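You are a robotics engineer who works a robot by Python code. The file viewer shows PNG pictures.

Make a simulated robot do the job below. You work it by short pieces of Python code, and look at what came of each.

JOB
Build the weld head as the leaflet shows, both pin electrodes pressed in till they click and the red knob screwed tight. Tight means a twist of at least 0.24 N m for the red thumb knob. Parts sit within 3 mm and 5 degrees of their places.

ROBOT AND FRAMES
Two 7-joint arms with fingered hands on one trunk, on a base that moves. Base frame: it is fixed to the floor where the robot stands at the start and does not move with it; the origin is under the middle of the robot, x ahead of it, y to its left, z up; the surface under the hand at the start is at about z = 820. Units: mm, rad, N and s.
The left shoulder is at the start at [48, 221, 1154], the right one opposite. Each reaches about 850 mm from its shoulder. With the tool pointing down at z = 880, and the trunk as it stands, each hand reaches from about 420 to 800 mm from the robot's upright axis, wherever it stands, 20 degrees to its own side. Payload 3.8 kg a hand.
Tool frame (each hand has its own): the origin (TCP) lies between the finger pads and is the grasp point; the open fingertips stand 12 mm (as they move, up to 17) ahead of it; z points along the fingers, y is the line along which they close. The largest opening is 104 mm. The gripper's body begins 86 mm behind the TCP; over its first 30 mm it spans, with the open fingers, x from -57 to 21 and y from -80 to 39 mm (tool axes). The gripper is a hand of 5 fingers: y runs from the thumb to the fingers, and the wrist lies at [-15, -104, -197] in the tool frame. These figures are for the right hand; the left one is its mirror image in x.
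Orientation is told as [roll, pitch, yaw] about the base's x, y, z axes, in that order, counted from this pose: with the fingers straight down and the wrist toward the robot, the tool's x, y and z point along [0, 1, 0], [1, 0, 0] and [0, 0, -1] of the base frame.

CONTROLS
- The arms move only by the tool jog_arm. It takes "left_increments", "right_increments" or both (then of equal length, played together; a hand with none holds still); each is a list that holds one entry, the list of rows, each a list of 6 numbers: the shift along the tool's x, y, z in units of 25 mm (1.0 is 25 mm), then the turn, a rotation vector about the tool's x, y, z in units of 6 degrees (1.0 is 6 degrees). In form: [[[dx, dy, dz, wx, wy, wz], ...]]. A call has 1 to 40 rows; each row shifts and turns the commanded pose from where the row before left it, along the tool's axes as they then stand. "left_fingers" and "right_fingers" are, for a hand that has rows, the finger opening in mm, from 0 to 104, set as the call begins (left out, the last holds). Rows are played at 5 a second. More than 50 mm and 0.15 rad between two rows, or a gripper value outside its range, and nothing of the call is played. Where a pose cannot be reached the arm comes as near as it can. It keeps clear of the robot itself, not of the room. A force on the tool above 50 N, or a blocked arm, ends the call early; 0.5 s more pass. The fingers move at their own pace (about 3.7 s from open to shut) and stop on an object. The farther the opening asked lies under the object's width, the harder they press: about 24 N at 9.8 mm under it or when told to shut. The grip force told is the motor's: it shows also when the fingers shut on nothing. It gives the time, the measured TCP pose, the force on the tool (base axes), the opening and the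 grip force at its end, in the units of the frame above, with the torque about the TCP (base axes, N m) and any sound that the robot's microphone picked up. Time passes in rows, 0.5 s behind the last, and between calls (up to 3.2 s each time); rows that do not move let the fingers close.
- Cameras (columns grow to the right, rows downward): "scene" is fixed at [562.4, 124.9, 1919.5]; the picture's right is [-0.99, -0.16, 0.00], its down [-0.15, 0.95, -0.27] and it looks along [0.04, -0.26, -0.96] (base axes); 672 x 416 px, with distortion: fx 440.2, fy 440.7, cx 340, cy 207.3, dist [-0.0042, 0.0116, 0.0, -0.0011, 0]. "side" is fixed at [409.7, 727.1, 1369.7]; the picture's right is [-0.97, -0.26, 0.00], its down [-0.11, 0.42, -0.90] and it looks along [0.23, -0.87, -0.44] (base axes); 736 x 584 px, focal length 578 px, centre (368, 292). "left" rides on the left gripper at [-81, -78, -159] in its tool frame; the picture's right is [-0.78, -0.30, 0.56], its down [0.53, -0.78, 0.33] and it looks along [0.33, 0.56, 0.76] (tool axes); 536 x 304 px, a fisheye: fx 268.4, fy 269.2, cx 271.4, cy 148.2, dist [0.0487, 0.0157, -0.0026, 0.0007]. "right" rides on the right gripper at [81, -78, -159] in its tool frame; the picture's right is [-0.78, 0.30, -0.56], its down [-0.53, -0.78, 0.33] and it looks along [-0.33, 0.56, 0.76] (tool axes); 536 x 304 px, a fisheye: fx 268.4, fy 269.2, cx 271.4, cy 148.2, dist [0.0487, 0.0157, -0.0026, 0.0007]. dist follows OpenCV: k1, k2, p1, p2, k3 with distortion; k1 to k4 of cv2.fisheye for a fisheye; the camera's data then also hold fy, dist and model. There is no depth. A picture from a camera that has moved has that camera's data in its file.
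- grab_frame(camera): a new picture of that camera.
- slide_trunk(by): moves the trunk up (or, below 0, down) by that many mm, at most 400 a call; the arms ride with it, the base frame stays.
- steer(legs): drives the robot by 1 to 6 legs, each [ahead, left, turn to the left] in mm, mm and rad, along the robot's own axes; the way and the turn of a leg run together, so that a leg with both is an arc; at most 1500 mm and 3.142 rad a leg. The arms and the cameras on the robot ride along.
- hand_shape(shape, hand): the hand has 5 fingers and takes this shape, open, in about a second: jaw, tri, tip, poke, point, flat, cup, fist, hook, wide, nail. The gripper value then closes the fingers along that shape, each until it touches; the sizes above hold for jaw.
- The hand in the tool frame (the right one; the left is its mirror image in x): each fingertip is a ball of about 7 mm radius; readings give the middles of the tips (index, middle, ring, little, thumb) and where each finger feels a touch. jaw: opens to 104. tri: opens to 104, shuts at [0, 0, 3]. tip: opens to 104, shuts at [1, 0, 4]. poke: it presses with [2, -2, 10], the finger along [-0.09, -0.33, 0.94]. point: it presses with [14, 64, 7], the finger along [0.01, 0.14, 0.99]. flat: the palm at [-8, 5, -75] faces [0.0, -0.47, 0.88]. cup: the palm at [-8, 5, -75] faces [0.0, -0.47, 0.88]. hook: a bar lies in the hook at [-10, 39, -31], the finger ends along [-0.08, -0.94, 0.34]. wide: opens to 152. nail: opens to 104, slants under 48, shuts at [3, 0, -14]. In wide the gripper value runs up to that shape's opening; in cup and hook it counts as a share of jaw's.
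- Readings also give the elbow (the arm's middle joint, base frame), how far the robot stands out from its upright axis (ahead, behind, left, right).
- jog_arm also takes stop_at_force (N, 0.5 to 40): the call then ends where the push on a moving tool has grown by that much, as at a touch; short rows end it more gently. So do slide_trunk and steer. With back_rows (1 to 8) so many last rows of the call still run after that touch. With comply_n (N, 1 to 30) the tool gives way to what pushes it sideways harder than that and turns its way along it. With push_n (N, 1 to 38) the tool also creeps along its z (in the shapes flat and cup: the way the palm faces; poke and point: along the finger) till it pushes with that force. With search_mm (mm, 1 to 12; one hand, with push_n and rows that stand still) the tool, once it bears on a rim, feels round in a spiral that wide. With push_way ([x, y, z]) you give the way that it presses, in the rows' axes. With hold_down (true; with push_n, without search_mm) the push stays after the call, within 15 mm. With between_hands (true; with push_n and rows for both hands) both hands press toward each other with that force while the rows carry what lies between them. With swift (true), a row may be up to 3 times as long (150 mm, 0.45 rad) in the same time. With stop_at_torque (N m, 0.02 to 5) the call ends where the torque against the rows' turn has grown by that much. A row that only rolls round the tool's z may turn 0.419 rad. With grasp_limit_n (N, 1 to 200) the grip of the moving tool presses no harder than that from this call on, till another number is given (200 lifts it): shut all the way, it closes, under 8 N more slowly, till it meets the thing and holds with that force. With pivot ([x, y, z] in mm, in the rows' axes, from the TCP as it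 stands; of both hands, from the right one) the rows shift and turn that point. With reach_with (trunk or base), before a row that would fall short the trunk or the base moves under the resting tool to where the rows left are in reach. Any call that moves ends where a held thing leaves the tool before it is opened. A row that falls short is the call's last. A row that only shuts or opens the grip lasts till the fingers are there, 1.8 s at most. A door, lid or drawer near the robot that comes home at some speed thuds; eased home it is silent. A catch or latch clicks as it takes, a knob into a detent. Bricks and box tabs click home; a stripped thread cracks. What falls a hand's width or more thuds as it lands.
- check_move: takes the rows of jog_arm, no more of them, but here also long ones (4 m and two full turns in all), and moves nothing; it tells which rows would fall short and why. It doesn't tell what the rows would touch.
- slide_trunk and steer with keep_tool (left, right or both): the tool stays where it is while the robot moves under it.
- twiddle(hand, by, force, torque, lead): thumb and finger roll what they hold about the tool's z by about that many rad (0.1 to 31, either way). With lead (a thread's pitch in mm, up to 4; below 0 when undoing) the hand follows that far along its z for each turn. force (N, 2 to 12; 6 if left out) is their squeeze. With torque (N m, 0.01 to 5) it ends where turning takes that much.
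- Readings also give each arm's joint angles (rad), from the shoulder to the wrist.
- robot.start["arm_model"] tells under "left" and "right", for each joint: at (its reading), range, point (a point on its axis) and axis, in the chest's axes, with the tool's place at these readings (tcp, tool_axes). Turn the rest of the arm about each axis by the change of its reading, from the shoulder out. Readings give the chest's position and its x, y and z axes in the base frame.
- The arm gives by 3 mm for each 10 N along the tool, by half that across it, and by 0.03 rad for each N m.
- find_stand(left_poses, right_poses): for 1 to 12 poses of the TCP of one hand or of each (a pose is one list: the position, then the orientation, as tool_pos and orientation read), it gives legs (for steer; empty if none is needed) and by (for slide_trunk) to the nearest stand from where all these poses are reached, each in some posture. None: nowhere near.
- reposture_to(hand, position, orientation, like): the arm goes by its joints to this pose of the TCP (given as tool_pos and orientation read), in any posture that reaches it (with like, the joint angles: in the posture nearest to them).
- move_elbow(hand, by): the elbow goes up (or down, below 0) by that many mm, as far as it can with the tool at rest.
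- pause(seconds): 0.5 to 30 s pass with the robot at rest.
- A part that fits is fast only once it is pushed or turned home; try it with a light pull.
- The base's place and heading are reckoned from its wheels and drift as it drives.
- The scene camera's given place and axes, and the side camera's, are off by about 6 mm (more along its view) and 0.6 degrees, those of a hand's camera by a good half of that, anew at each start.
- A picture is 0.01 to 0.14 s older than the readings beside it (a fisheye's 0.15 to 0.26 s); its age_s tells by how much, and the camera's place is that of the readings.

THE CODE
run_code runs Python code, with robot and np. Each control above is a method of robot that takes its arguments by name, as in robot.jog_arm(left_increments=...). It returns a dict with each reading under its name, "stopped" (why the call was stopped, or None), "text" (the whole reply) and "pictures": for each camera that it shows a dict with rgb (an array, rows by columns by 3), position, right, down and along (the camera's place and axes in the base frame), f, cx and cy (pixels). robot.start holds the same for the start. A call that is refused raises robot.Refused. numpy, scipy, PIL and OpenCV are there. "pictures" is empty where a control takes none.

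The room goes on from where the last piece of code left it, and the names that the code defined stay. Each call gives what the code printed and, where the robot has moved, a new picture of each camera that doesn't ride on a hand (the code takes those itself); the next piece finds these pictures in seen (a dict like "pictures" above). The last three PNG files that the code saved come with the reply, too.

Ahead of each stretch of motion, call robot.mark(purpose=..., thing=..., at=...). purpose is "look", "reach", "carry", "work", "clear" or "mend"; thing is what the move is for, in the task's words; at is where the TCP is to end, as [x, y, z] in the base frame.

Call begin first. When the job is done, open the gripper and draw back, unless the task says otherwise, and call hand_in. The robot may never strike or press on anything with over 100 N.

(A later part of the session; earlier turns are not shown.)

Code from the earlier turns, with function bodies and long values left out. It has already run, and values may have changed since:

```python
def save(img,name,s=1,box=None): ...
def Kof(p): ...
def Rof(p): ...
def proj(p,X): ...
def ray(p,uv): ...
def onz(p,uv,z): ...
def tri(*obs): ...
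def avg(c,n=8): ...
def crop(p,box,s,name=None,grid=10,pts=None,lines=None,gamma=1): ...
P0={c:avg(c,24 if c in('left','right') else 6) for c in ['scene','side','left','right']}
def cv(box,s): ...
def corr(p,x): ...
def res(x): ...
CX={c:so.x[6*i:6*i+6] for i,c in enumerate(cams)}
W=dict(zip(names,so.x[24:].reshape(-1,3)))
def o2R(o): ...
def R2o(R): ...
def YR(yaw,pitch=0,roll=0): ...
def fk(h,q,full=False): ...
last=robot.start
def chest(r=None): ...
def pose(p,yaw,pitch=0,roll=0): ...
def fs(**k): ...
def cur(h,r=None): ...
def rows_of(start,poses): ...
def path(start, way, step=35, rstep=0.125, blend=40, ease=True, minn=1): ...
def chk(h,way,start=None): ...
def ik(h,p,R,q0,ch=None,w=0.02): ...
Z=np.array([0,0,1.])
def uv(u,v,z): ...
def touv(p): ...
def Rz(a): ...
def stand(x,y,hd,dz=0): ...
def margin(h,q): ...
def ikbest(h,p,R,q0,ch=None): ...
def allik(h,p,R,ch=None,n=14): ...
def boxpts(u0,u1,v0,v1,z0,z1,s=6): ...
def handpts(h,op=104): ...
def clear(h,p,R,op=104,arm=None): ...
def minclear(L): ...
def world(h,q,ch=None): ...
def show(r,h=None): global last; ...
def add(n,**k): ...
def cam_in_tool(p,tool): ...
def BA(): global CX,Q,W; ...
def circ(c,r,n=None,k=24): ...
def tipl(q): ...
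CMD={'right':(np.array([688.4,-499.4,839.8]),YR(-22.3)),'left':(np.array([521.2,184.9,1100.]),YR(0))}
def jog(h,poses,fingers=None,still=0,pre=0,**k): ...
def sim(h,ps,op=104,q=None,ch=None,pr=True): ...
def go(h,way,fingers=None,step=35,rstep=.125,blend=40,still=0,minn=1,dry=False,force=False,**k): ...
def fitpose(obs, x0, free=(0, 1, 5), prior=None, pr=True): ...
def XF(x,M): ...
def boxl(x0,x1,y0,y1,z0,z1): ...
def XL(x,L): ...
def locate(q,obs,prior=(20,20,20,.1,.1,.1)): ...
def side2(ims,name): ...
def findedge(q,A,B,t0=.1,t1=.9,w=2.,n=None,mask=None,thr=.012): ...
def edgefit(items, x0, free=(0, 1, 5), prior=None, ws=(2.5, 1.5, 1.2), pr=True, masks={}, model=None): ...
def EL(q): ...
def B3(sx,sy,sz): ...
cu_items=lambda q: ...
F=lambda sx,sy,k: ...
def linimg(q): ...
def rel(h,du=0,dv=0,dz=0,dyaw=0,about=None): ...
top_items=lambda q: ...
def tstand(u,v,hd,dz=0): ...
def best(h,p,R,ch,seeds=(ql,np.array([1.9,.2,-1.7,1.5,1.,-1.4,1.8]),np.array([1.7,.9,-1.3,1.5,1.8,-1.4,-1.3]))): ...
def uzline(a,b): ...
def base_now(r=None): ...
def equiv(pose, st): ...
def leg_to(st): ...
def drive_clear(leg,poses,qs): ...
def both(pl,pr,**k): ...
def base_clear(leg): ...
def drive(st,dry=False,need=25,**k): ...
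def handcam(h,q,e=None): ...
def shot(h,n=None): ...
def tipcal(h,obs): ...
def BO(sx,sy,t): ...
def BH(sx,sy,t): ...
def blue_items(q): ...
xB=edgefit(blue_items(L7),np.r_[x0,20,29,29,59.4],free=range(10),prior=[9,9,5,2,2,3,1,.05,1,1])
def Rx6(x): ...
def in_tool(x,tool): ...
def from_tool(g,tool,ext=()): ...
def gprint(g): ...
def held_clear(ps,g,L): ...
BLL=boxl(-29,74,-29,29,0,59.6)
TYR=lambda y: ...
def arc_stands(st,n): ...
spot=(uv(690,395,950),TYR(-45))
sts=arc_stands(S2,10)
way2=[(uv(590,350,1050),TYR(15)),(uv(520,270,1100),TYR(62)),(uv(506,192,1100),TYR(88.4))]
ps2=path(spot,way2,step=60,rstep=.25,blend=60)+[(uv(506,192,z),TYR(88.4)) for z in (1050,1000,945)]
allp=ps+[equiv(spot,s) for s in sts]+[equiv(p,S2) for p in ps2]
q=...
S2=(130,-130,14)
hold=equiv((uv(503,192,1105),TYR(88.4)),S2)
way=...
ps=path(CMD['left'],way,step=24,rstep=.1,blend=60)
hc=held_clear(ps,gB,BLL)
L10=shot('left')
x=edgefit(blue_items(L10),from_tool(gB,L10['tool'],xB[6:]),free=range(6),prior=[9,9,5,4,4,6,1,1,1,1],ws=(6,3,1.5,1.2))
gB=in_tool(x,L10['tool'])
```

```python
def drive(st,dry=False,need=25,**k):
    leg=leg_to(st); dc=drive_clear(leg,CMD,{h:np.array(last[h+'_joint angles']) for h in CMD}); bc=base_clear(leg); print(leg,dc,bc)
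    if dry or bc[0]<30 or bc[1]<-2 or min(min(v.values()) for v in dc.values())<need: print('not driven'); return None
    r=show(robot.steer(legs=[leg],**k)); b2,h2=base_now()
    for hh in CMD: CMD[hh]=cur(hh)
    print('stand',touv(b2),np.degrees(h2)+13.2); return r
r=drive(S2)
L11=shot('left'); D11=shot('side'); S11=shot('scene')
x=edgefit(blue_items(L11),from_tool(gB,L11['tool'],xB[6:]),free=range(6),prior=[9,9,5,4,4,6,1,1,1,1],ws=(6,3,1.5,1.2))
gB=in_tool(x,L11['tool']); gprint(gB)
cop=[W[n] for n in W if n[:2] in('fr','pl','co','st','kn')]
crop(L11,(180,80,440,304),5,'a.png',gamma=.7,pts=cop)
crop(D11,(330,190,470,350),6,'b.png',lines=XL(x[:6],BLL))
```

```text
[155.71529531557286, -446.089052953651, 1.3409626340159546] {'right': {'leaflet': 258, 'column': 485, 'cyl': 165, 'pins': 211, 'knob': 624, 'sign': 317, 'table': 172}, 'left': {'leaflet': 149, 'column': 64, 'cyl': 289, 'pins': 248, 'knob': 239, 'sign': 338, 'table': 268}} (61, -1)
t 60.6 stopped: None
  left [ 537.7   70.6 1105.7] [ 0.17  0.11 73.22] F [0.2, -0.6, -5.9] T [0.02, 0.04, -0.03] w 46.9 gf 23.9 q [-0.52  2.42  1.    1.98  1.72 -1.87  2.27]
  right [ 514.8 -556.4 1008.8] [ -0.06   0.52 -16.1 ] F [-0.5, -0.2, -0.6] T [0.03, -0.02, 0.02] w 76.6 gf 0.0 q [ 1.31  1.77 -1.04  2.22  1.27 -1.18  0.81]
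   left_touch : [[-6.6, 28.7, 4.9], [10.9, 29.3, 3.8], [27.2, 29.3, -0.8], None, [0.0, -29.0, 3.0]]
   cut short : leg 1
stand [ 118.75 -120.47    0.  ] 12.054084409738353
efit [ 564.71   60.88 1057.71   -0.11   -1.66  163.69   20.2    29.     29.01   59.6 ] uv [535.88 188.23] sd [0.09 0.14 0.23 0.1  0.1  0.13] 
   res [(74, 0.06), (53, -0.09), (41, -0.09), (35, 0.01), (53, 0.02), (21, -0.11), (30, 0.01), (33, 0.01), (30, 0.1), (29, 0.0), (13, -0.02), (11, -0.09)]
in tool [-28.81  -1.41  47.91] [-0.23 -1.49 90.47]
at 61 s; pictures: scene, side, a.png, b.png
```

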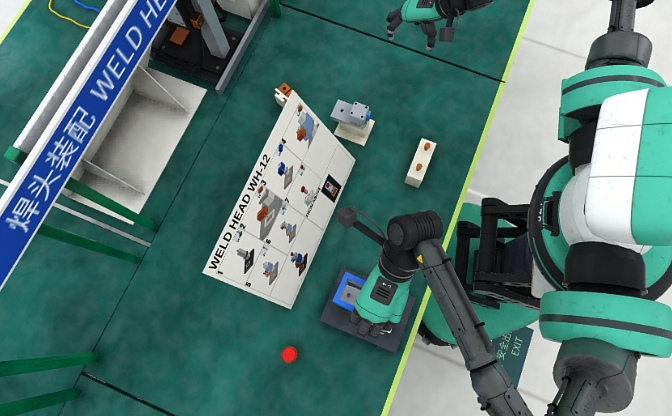

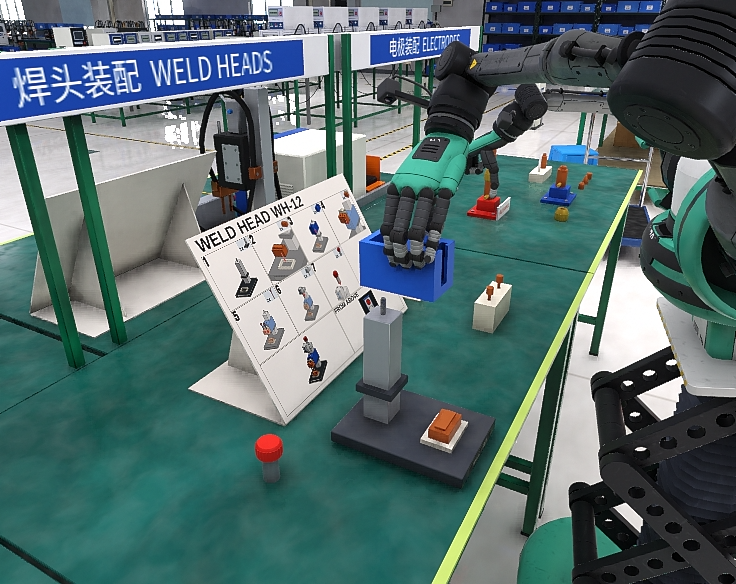

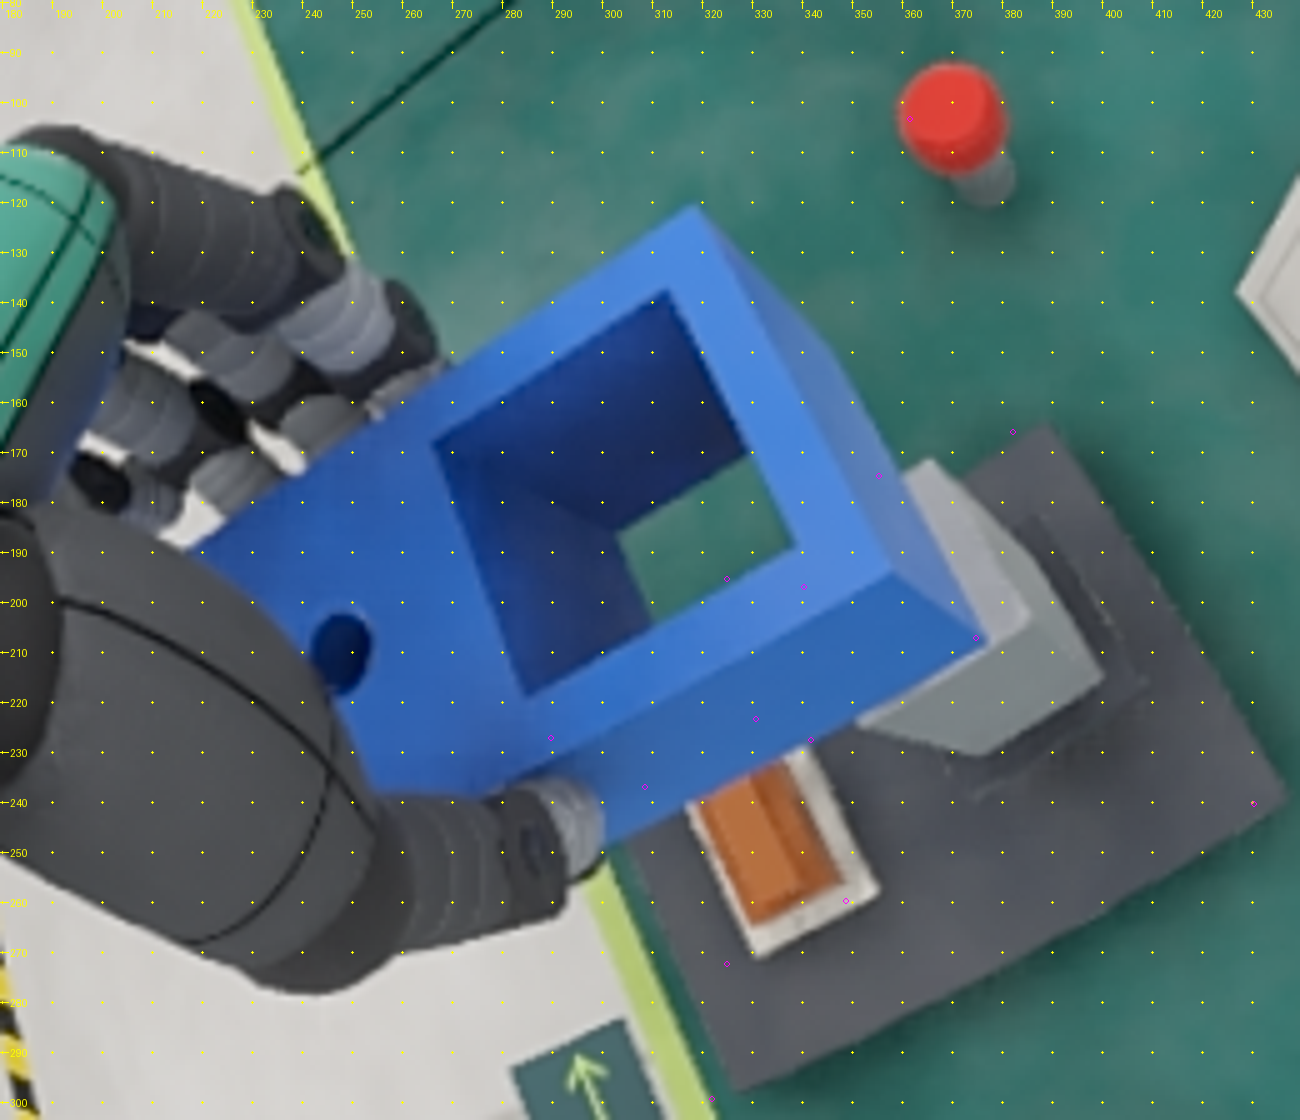

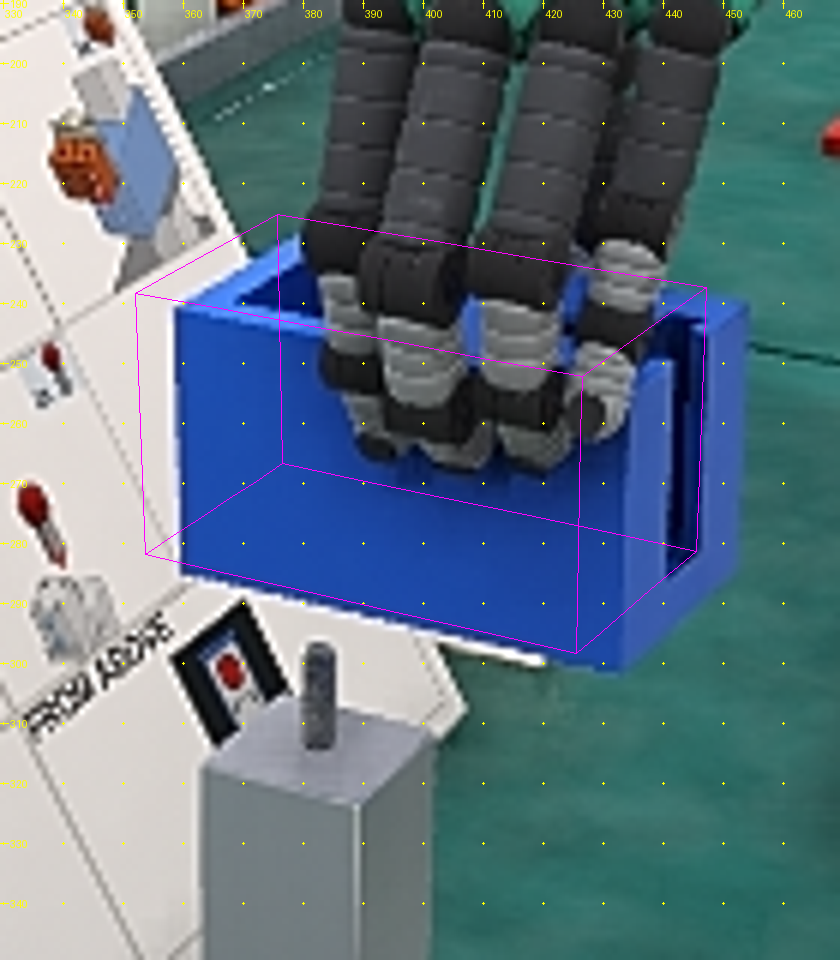

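```python
A0=np.array([535.9,191.6,1005.8]); AW={n:touv(W[n])-A0 for n in W}
c=cv((180,80),5)
xA=fitpose([(L11,AW[n],c(*u)) for n,u in dict(co_FL=(930,456),co_FR=(1030,615),pl_FL=(1047,418),pl_FR=(1291,795),pl_NR=(737,1093),fr_FR=(880,889),fr_NR=(757,958),knob=(943,104),lf_BL=(1234,292)).items()],np.r_[uv(*A0),0,0,-13.2],free=range(6),prior=[20,20,3,.5,.5,3]); print(touv(xA[:3]))
def tool_for(g,pos,Rm): R=Rm@g[1].T; return pos-R@g[0],R
def aim(h,tool):
    # command that should bring the measured pose to `tool`
    p,R=cur(h); return CMD[h][0]+tool[0]-p, tool[1]@R.T@CMD[h][1]
T=tool_for(gB,xA[:3]+12*Z,Rz(np.radians(xA[5]+180)))
print(T[0],np.degrees(R2o(T[1])))
r=go('left',[(T[0]+Z*25,T[1]),T],step=9,rstep=.03,blend=8,still=2)
def blue_fit(q):
    global gB
    x=edgefit(blue_items(q),from_tool(gB,q['tool'],xB[6:]),free=range(6),prior=[9,9,5,4,4,6,1,1,1,1],ws=(3,1.5,1.2))
    gB=in_tool(x,q['tool']); gprint(gB); return x
L12=shot('left'); D12=shot('side'); S12=shot('scene')
x=blue_fit(L12)
crop(L12,(260,100,460,304),6,'a.png',gamma=.7,pts=XF(xA,list(AW.values())))
crop(D12,(340,240,470,350),8,'b.png')
crop(S12,(320,260,400,330),12,'c.png')
```

```text
fit [ 575.92   59.36 1005.93   -0.22    0.18  -13.53] sd [0.24 0.31 0.66 0.11 0.09 0.09] res [-0.  -0.5  0.   0.4 -0.   0.4 -0.2 -0.2  0.5  0.1 -0.4  0.5 -0.1 -0.4  0.3  0.1 -0.  -0.4]
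[ 547.15  189.3  1005.93]
[ 547.16   68.17 1065.06] [-1.49  0.21 76.  ]
t 62.4 stopped: None
  left [ 547.1   70.5 1064. ] [-1.66  0.17 75.86] F [-0.6, -0.2, -5.9] T [0.01, 0.01, 0.0] w 46.9 gf 23.7 q [-0.58  2.44  0.95  2.    1.68 -1.79  2.38]
   left_mean force : [0.27, 0.04, -6.02]
   left_touch : [[-6.6, 28.9, 3.4], [11.1, 29.0, 3.8], [28.0, 28.7, -0.8], None, [0.4, -28.8, 2.6]]
   right_mean force : [0.01, -0.05, 0.01]
   left joints allow a turn about the tool's z of : [4.712, -0.698]
   meas-cmd [-0.06  2.33 -1.06] [-0.   -0.18 -0.14]
efit [ 576.12   61.72 1016.86    0.      0.07  166.67   20.2    29.     29.01   59.6 ] uv [546.8  191.65] sd [0.09 0.14 0.23 0.1  0.1  0.13] 
   res [(74, 0.06), (55, -0.08), (41, -0.08), (29, 0.05), (53, 0.01), (21, -0.02), (30, 0.06), (33, -0.01), (30, 0.1), (29, -0.02), (13, 0.09), (11, -0.07)]
in tool [-28.9   -1.28  48.  ] [-0.19 -1.59 90.81]
at 62 s; pictures: scene, side, a.png, b.png, c.png
```

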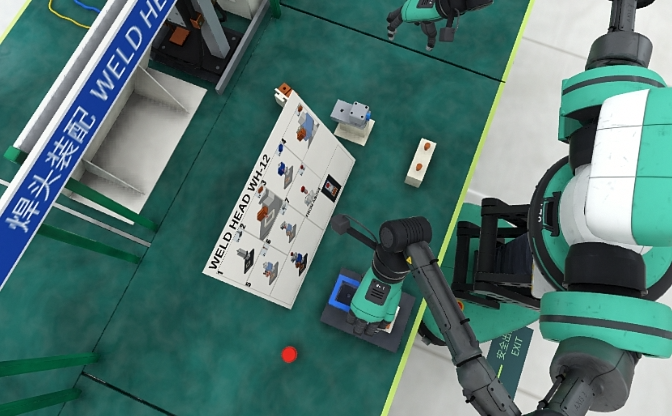

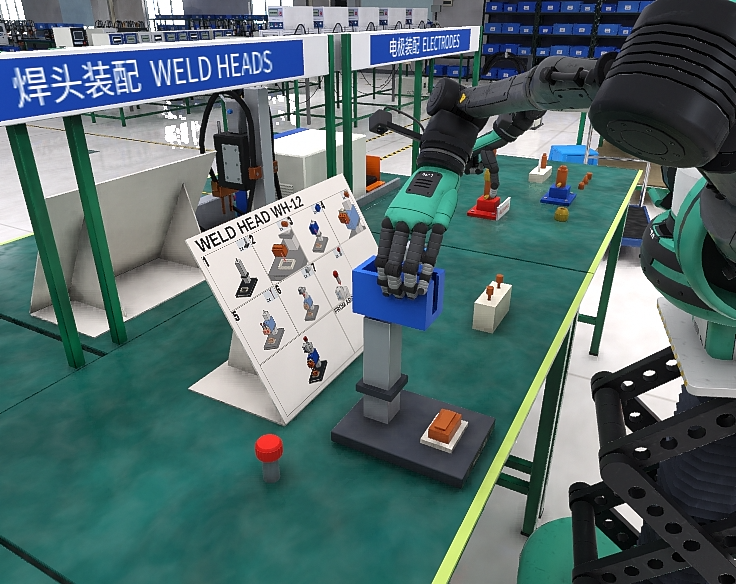

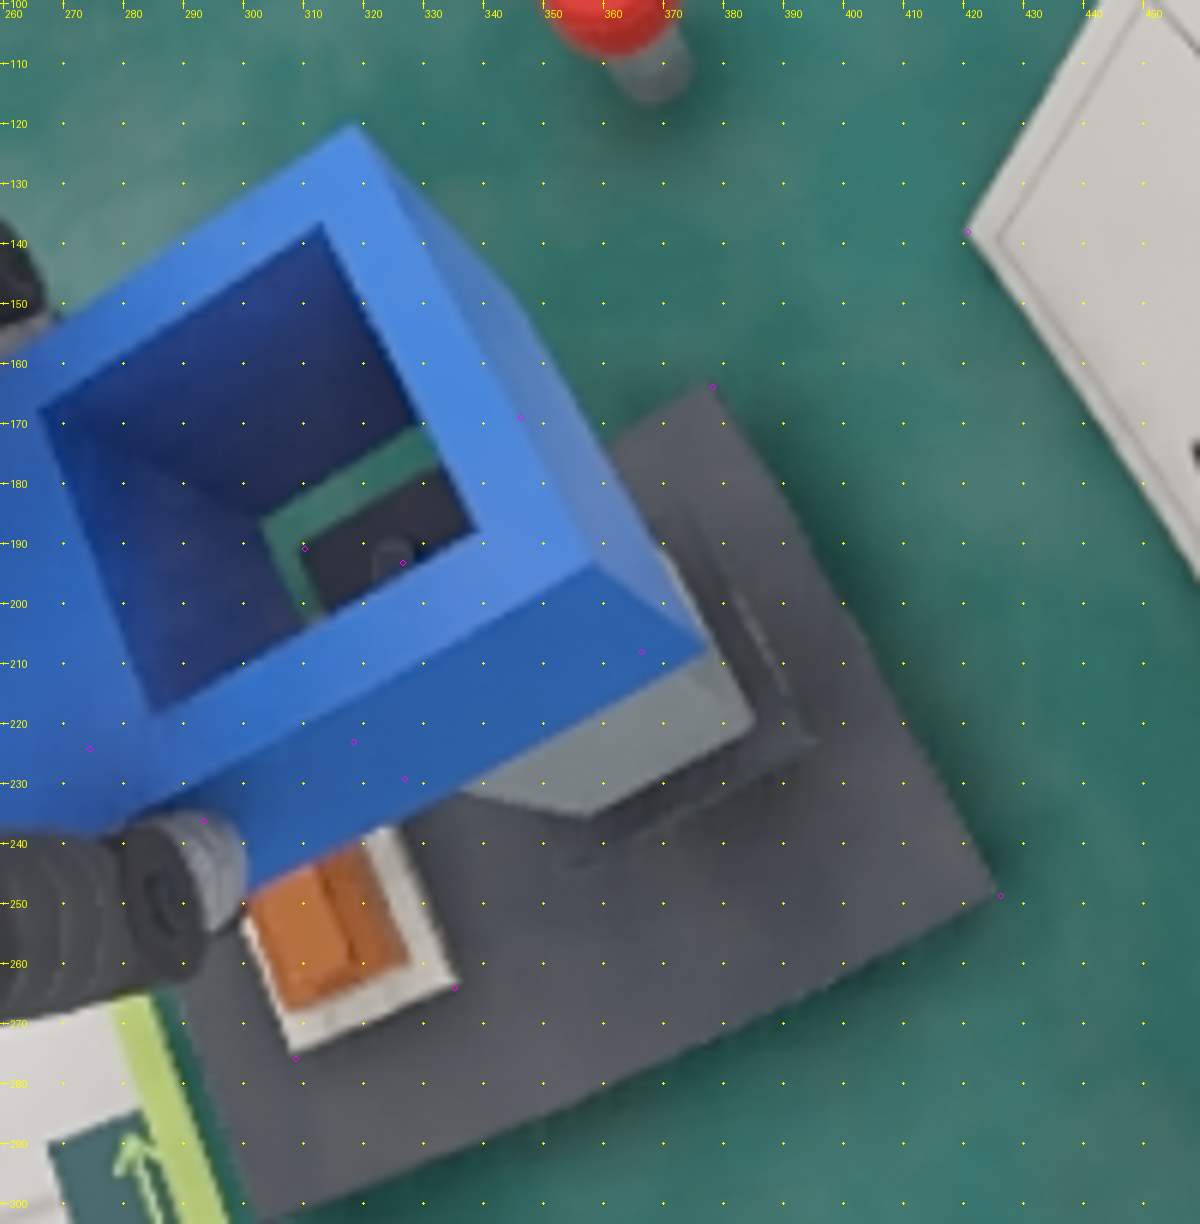

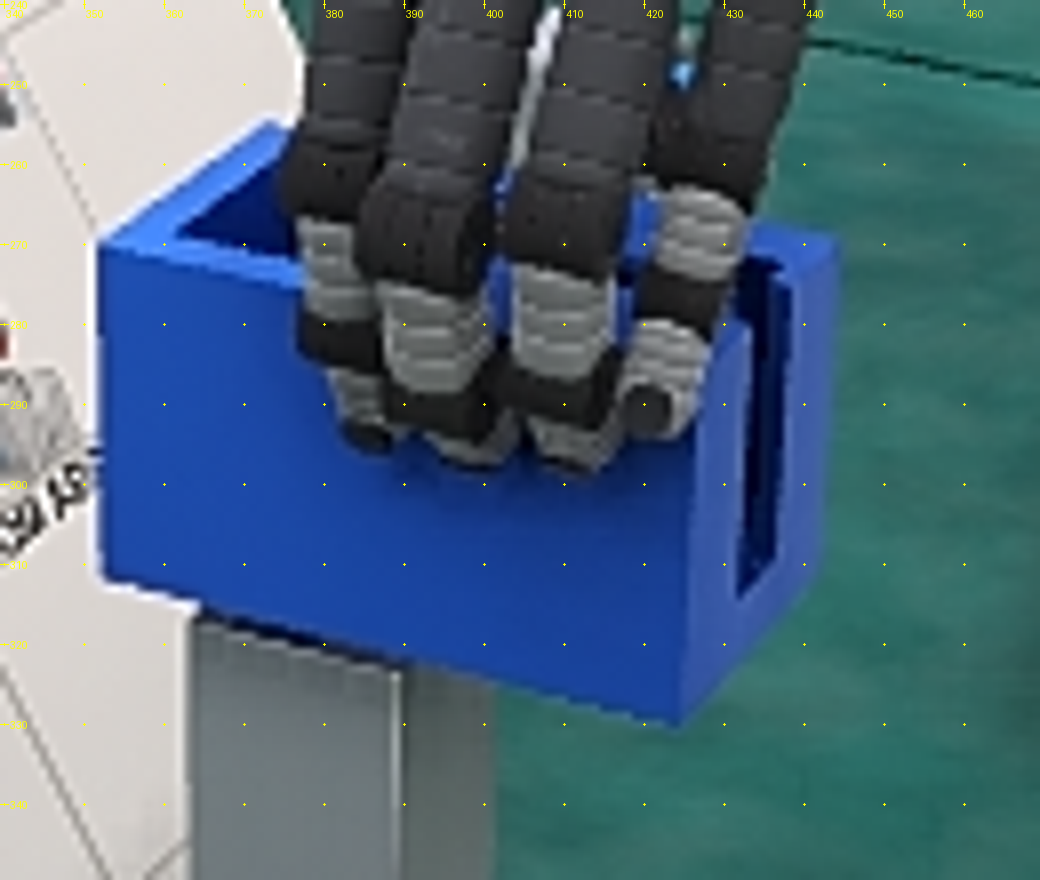

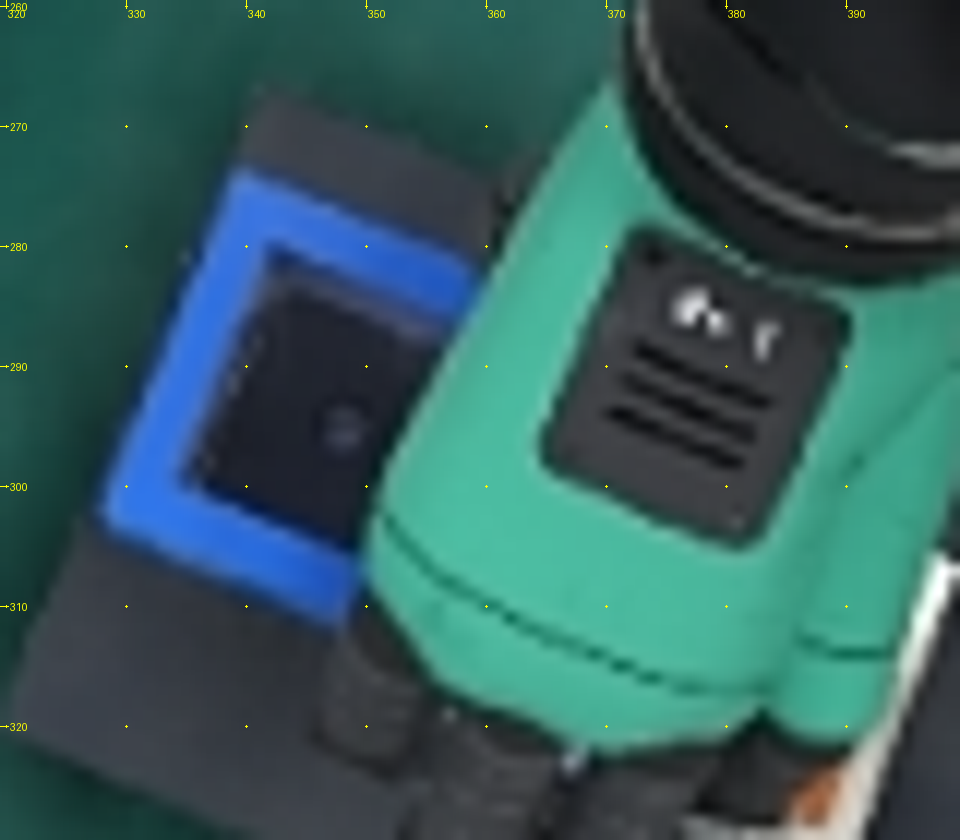

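```python
def toframe(q,x):
    # camera expressed in the frame of object x, placed at the nominal assembly pose
    xn=np.r_[uv(*A0),0,0,-13.2]; M=Rx6(xn)@Rx6(x).T; o=dict(q); o['position']=xn[:3]+M@(q['position']-x[:3]); o['right'],o['down'],o['along']=Rof(q)@M.T; return o
XN=np.r_[uv(*A0),0,0,-13.2]
def CO(sx,sy,z): return lambda e:(sx*e[0],sy*e[0],z)
L0=corr(P0['left'],CX['left']); L0=Q['left']; S0=Q['scene']; D0=Q['side']
top=[(CO(-1,-1,0),CO(1,-1,0)),(CO(1,-1,0),CO(1,1,0)),(CO(1,1,0),CO(-1,1,0)),(CO(-1,1,0),CO(-1,-1,0))]
its=[(S0,)+top[0],(S0,)+top[1],(S0,)+top[3],(D0,)+top[2],(D0,)+top[3],(D0,CO(1,1,-3),CO(1,1,-98)),(D0,CO(-1,-1,-5),CO(-1,-1,-98)),(L0,)+top[0],(L0,)+top[2],(L0,)+top[3]]
xc_=edgefit(its,np.r_[XN,19.5],free=(0,1,2,5,6))
PZ=841-1005.8; PLU=(-150.2,44.2); PLV=69.4
def asm_items(q): return [(q,(PLU[1],-PLV,PZ),(PLU[1],PLV,PZ)),(q,(PLU[1],-PLV,PZ),(PLU[0],-PLV,PZ)),(q,(PLU[1],PLV,PZ),(PLU[0],PLV,PZ),.02,.12),(q,AW['fr_FR'],AW['fr_NR']),(q,AW['fr_FR'],AW['fr_FL'],.05,.55),(q,AW['fr_NR'],AW['fr_NL'],.05,.45)]
its=asm_items(L12)+[(L12,CO(-1,1,0),CO(1,1,0),.05,.55),(L12,CO(-1,1,0),CO(-1,-1,0),.04,.25),(L12,CO(-1,-1,-40),CO(-1,-1,-98)),(L12,CO(1,-1,-102),CO(-1,-1,-102)),(L12,CO(1,-1,-102),CO(1,1,-102),.05,.4)]
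xA=edgefit(its+its[6:8]*3,np.r_[xA[:6],xc_[6]],free=range(6),prior=[9,9,2,.3,.3,1,1]); l1=EL(L12)
L12a=toframe(L12,xA)
side_blue=lambda q:[(q,BO(-1,-1,0),BO(-1,-1,1)),(q,BO(1,-1,0),BO(1,-1,1),.05,.7),(q,BO(1,1,0),BO(1,1,1)),(q,BO(-1,-1,0),BO(1,-1,0),.55,.95),(q,BO(-1,-1,0),BO(1,-1,0),.02,.13),(q,BO(1,-1,0),BO(1,1,0)),(q,BO(-1,-1,1),BO(-1,1,1)),(q,BO(-1,-1,1),BO(1,-1,1),.03,.3)]
scene_blue=lambda q:[(q,BO(-1,-1,1),BO(-1,1,1)),(q,BO(-1,1,1),BO(1,1,1),.03,.35),(q,BH(-1,-1,1),BH(1,-1,1),.1,.65),(q,BH(-1,1,1),BH(1,1,1),.1,.7),(q,BH(-1,-1,1),BH(-1,1,1))]
xb0=np.r_[XN[:3]+Z*11,0,0,166.8,xB[6:]]
for nm,it in [('hand',blue_items(L12a)),('fixed',side_blue(D12)+scene_blue(S12)),('all',blue_items(L12a)+side_blue(D12)+scene_blue(S12))]:
    xr=edgefit(it,xb0,free=range(6),prior=[9,9,5,2,2,3,1,1,1,1],ws=(3,1.5,1.2)); print(nm,'rel',touv(xr[:3]-XN[:3]),xr[3:6]-[0,0,166.8])
crop(L12,(260,100,460,304),6,'a.png',gamma=.7,lines=l1)
```

```text
efit [ 565.43   64.46 1006.35    0.      0.    -12.87   19.87] uv [535.77 191.88] sd [0.11 0.11 0.22 0.43 0.07] 
   res [(10, 0.05), (10, -0.05), (10, -0.15), (14, -0.01), (9, -0.0), (30, 0.09), (30, -0.2), (19, -0.1), (18, -0.0), (21, -0.1)]
efit [ 575.57   59.75 1007.25    0.1    -0.09  -13.69   19.87] uv [546.72 189.6 ] sd [0.14 0.28 0.54 0.08 0.06 0.12] 
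   res [(52, -0.1), (71, 0.0), (8, -0.19), (15, 0.1), (14, -0.3), (11, 0.2), (14, 0.0), (5, -0.0), (8, 0.45), (17, 0.2), (7, 0.2), (14, 0.0), (5, -0.0), (14, 0.0), (5, -0.0), (14, 0.0), (5, -0.0)]
efit [ 566.04   66.15 1015.41    0.1    -0.02  167.16   20.2    29.     29.01   59.6 ] uv [535.98 193.66] sd [0.09 0.14 0.23 0.1  0.1  0.13] 
   res [(74, 0.06), (55, -0.08), (41, -0.07), (29, 0.05), (53, 0.01), (21, -0.02), (30, 0.06), (33, -0.01), (30, 0.09), (29, -0.02), (13, 0.09), (11, -0.08)]
hand rel [0.08 2.06 9.61] [ 0.1  -0.02  0.36]
efit [ 566.41   67.   1017.13   -0.42    0.3   166.93   20.2    29.     29.01   59.6 ] uv [536.14 194.57] sd [0.23 0.44 0.17 0.4  0.27 0.26] 
   res [(21, 0.11), (18, 0.01), (22, -0.1), (19, -0.11), (5, 0.01), (13, -0.19), (13, 0.21), (13, 0.01), (16, 0.4), (11, 0.11), (7, -0.09), (8, 0.01), (11, -0.3)]
fixed rel [ 0.24  2.97 11.33] [-0.42  0.3   0.13]
efit [ 566.33   65.76 1016.35    0.04    0.15  167.17   20.2    29.     29.01   59.6 ] uv [536.35 193.34] sd [0.09 0.1  0.11 0.1  0.1  0.12] 
   res [(73, 0.31), (55, -0.21), (40, -0.15), (35, -0.3), (53, -0.09), (21, 0.3), (30, 0.35), (33, -0.11), (30, 0.1), (29, 0.2), (13, -0.11), (11, -0.1), (21, 0.3), (17, 0.3), (22, -0.1), (19, -0.01), (5, 0.1), (13, -0.0), (13, 0.49), (13, 0.49), (16, 0.2), (11, -0.2), (7, -0.4), (8, -0.35), (11, -0.4)]
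all rel [ 0.45  1.74 10.55] [0.04 0.15 0.37]
at 62 s; pictures: a.png
```

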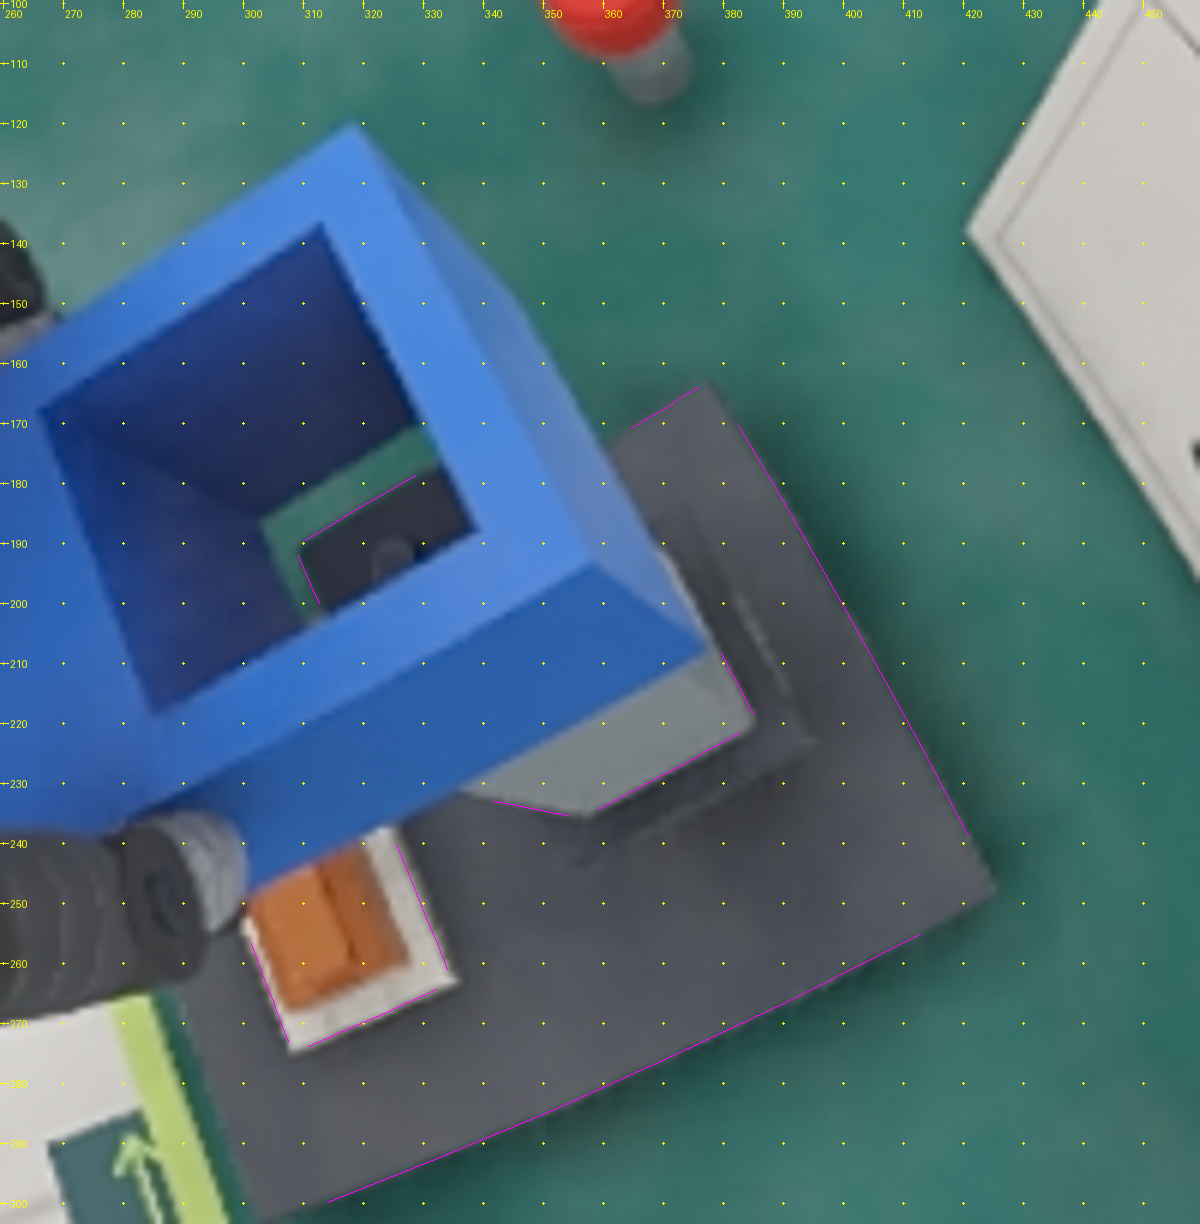

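```python
go('left',[rel('left',-.3,-1.9,-8,-.3,about=x[:3])],step=3,still=2)
def blue_rel(dz):
    global xA,La,Da,Sa,xr,xbl
    La=shot('left'); Da=shot('side'); Sa=shot('scene')
    xbl=edgefit(blue_items(La)[:10],from_tool(gB,La['tool'],xB[6:]),free=range(6),prior=[9,9,5,4,4,6,1,1,1,1],ws=(3,1.5,1.2),pr=False); gprint(in_tool(xbl,La['tool']))
    its=asm_items(La)+[(La,CO(1,-1,-102),CO(-1,-1,-102))]+([(La,CO(-1,1,0),CO(1,1,0),.05,.55),(La,CO(-1,1,0),CO(-1,-1,0),.04,.25)]*3 if dz>4 else [])
    xA=edgefit(its,xA,free=range(6),prior=[3,3,.7,.15,.15,.3,1],pr=False); Lb=toframe(La,xA)
    xb0=np.r_[XN[:3]+Z*dz,0,0,166.8,xB[6:]]
    for nm,it in [('hand',blue_items(Lb)[:10]),('fixed',side_blue(Da)+scene_blue(Sa)),('all',blue_items(Lb)[:10]+side_blue(Da)+scene_blue(Sa))]:
        xr=edgefit(it,xb0,free=range(6),prior=[9,9,5,2,2,3,1,1,1,1],ws=(3,1.5,1.2),pr=False); print(nm,'rel',touv(xr[:3]-XN[:3]),xr[3:6]-[0,0,166.8])
blue_rel(2.3)
crop(La,(295,160,345,210),18,'a.png',gamma=.6,grid=5)
```

```text
t 63.9 stopped: None
  left [ 545.3   67.7 1056.3] [-1.66  0.17 75.86] F [0.6, -0.1, -6.1] T [-0.04, 0.03, 0.02] w 46.9 gf 24.1 q [-0.59  2.44  0.94  2.01  1.68 -1.78  2.4 ]
   left_mean force : [0.57, 0.02, -6.37]
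   left_touch : [[-6.5, 29.1, 4.0], [11.7, 29.2, 3.6], [28.0, 29.9, 0.6], None, [0.5, -29.4, 3.5]]
   right_mean force : [-0.57, 0.18, 0.02]
   left joints allow a turn about the tool's z of : [4.887, -0.698]
   meas-cmd [-1.18  1.16 -0.76] [-0.   -0.18  0.16]
in tool [-29.03  -1.29  48.02] [-0.17 -1.44 90.8 ]
hand rel [ 0.29 -0.29  1.71] [0.23 0.16 0.43]
fixed rel [ 0.24 -0.46  3.4 ] [-0.1   0.23  0.14]
all rel [ 0.51 -0.75  2.94] [0.14 0.15 0.48]
at 64 s; pictures: scene, side, a.png
```

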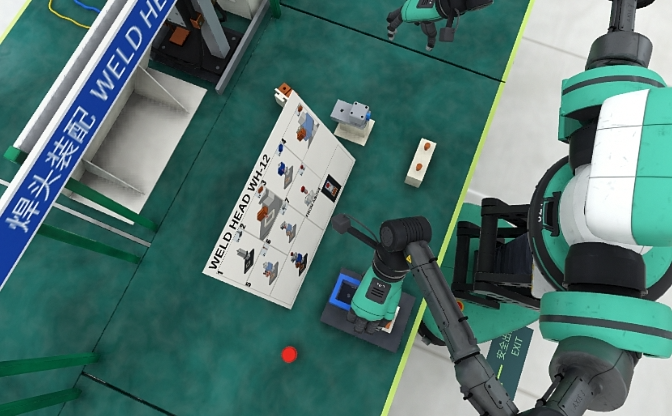

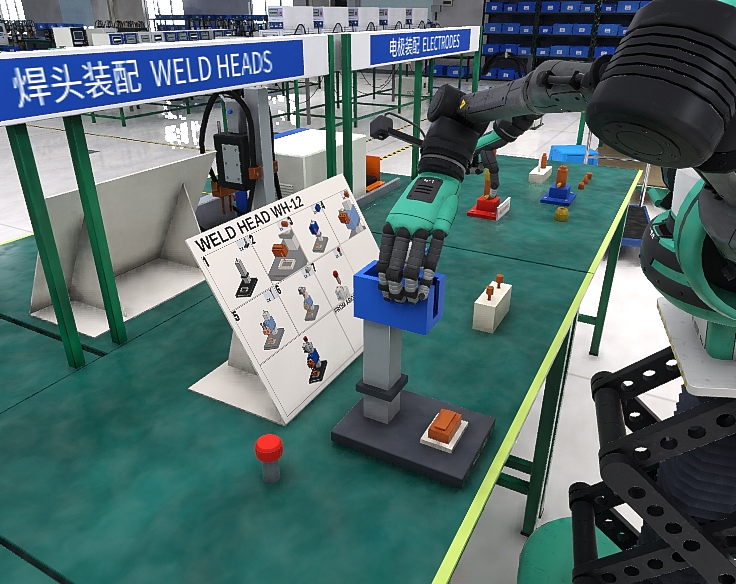

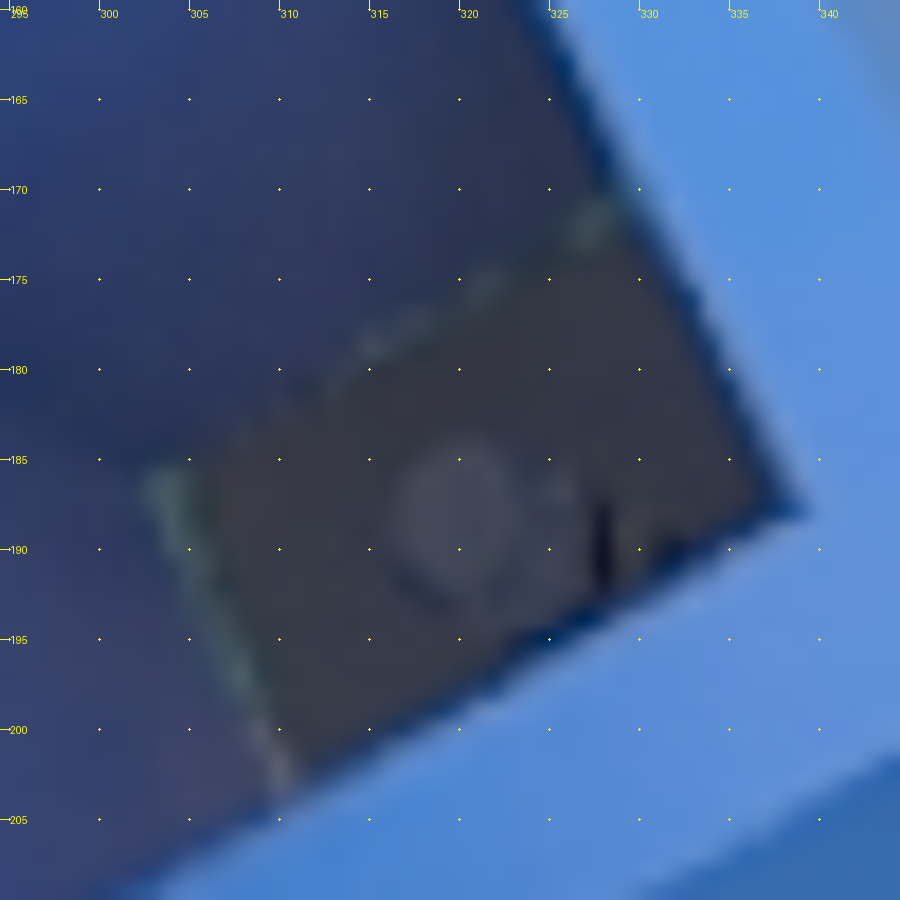

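```python
p1=rel('left',-.25,.7,-.8,-.45,about=xbl[:3])
ps=[p1]+[(p1[0]-Z*d,p1[1]) for d in (1,2.2,3.6,5.2,7,9.5,12.5,16)]
jog('left',ps,stop_at_force=2.5,still=1)
blue_rel(float(cur('left')[0][2]-1056.3+2.5))
crop(La,(260,120,400,260),7,'a.png',gamma=.6)
```

```text
t 66.3 stopped: None
  left [ 546.2   68.6 1039.4] [-1.49  0.17 75.46] F [0.6, 1.3, -6.3] T [0.03, -0.02, -0.02] w 47.0 gf 24.3 q [-0.61  2.44  0.92  2.03  1.65 -1.75  2.42]
   left_touch : [[-6.7, 28.5, 4.7], [11.5, 28.7, 3.9], [27.4, 29.4, 0.2], None, [0.1, -29.4, 2.8]]
   left joints allow a turn about the tool's z of : [5.061, -0.698]
   meas-cmd [-0.27  1.1  -0.86] [ 0.04 -0.01  0.2 ]
in tool [-29.33  -0.79  47.82] [-0.45 -1.21 91.12]
hand rel [ -0.14   0.93 -15.45] [-0.03  0.26  0.34]
fixed rel [ -0.27   0.4  -13.73] [-0.41  0.43  0.07]
all rel [  0.     0.37 -14.11] [-0.11  0.2   0.4 ]
at 66 s; pictures: scene, side, a.png
```

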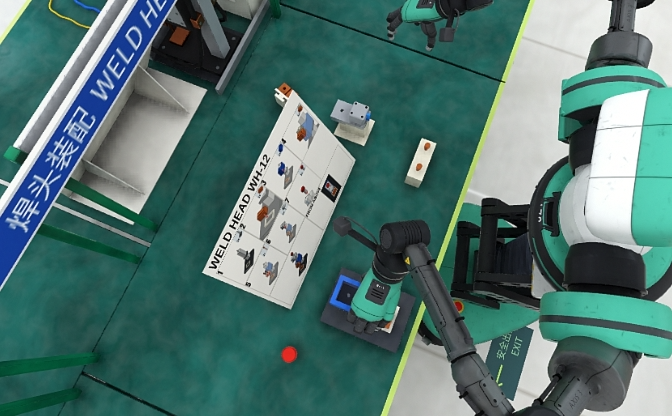

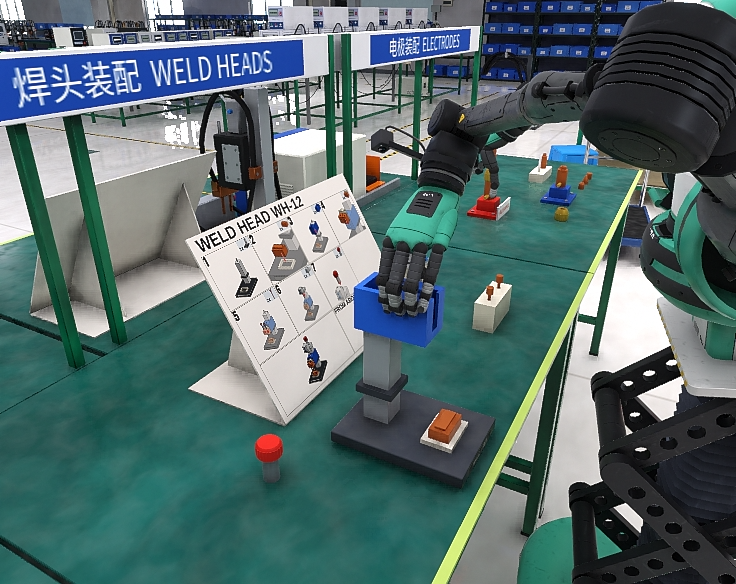

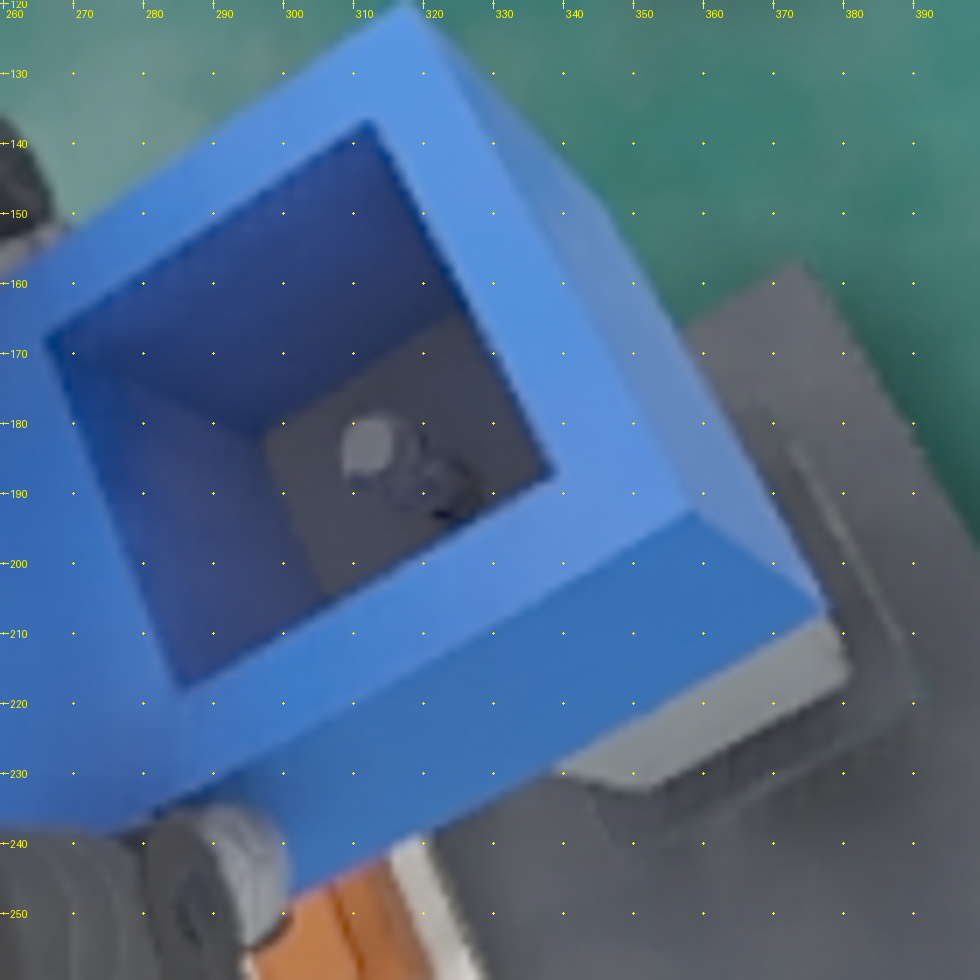

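```python
p1=rel('left',0,.2,0,-.2,about=xbl[:3])
ps=[(p1[0]-Z*d,p1[1]) for d in list(np.arange(5,81,5))+[83,85,87,89,91,93]]
print(robot.check_move(left_increments=[rows_of(CMD['left'],ps)])['text'].split('\n')[0])
jog('left',ps,stop_at_force=6)
blue_rel(float(cur('left')[0][2]-1056.3+2.5))
crop(La,(160,60,420,280),5,'a.png',gamma=.6); crop(Da,(330,270,470,430),6,'b.png')
```

```text
every row is in reach
t 71.7 stopped: stopped in row 22 (left hand): the force on the tool changed by as much as was asked; the commanded pose now lies on the row's line, as far along as the tool got
  left [546.   68.5 951.4] [-1.6   0.11 75.  ] F [-1.2, -0.5, -4.6] T [0.0, 0.01, 0.04] w 46.9 gf 24.0 q [-0.77  2.48  0.83  2.07  1.51 -1.61  2.55]
   left_touch : [[-5.2, 29.3, 3.8], [11.1, 28.5, 4.1], [28.0, 28.5, -0.3], None, [0.2, -29.2, 3.0]]
   left joints allow a turn about the tool's z of : [5.236, -0.698]
   stopped in row 22 (left hand) : the force on the tool changed by as much as was asked; the commanded pose now lies on the row's line, as far along as the tool got
   meas-cmd [0. 0. 0.] [0. 0. 0.]
in tool [-28.68  -2.01  47.42] [ 0.21 -1.55 90.46]
hand rel [  -0.75    0.03 -104.87] [ 0.61 -0.03 -1.12]
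fixed rel [   0.55   -0.32 -104.89] [-0.95  0.08 -0.62]
all rel [  -0.44   -0.07 -103.72] [ 0.28  0.03 -1.06]
at 72 s; pictures: scene, side, a.png, b.png
```

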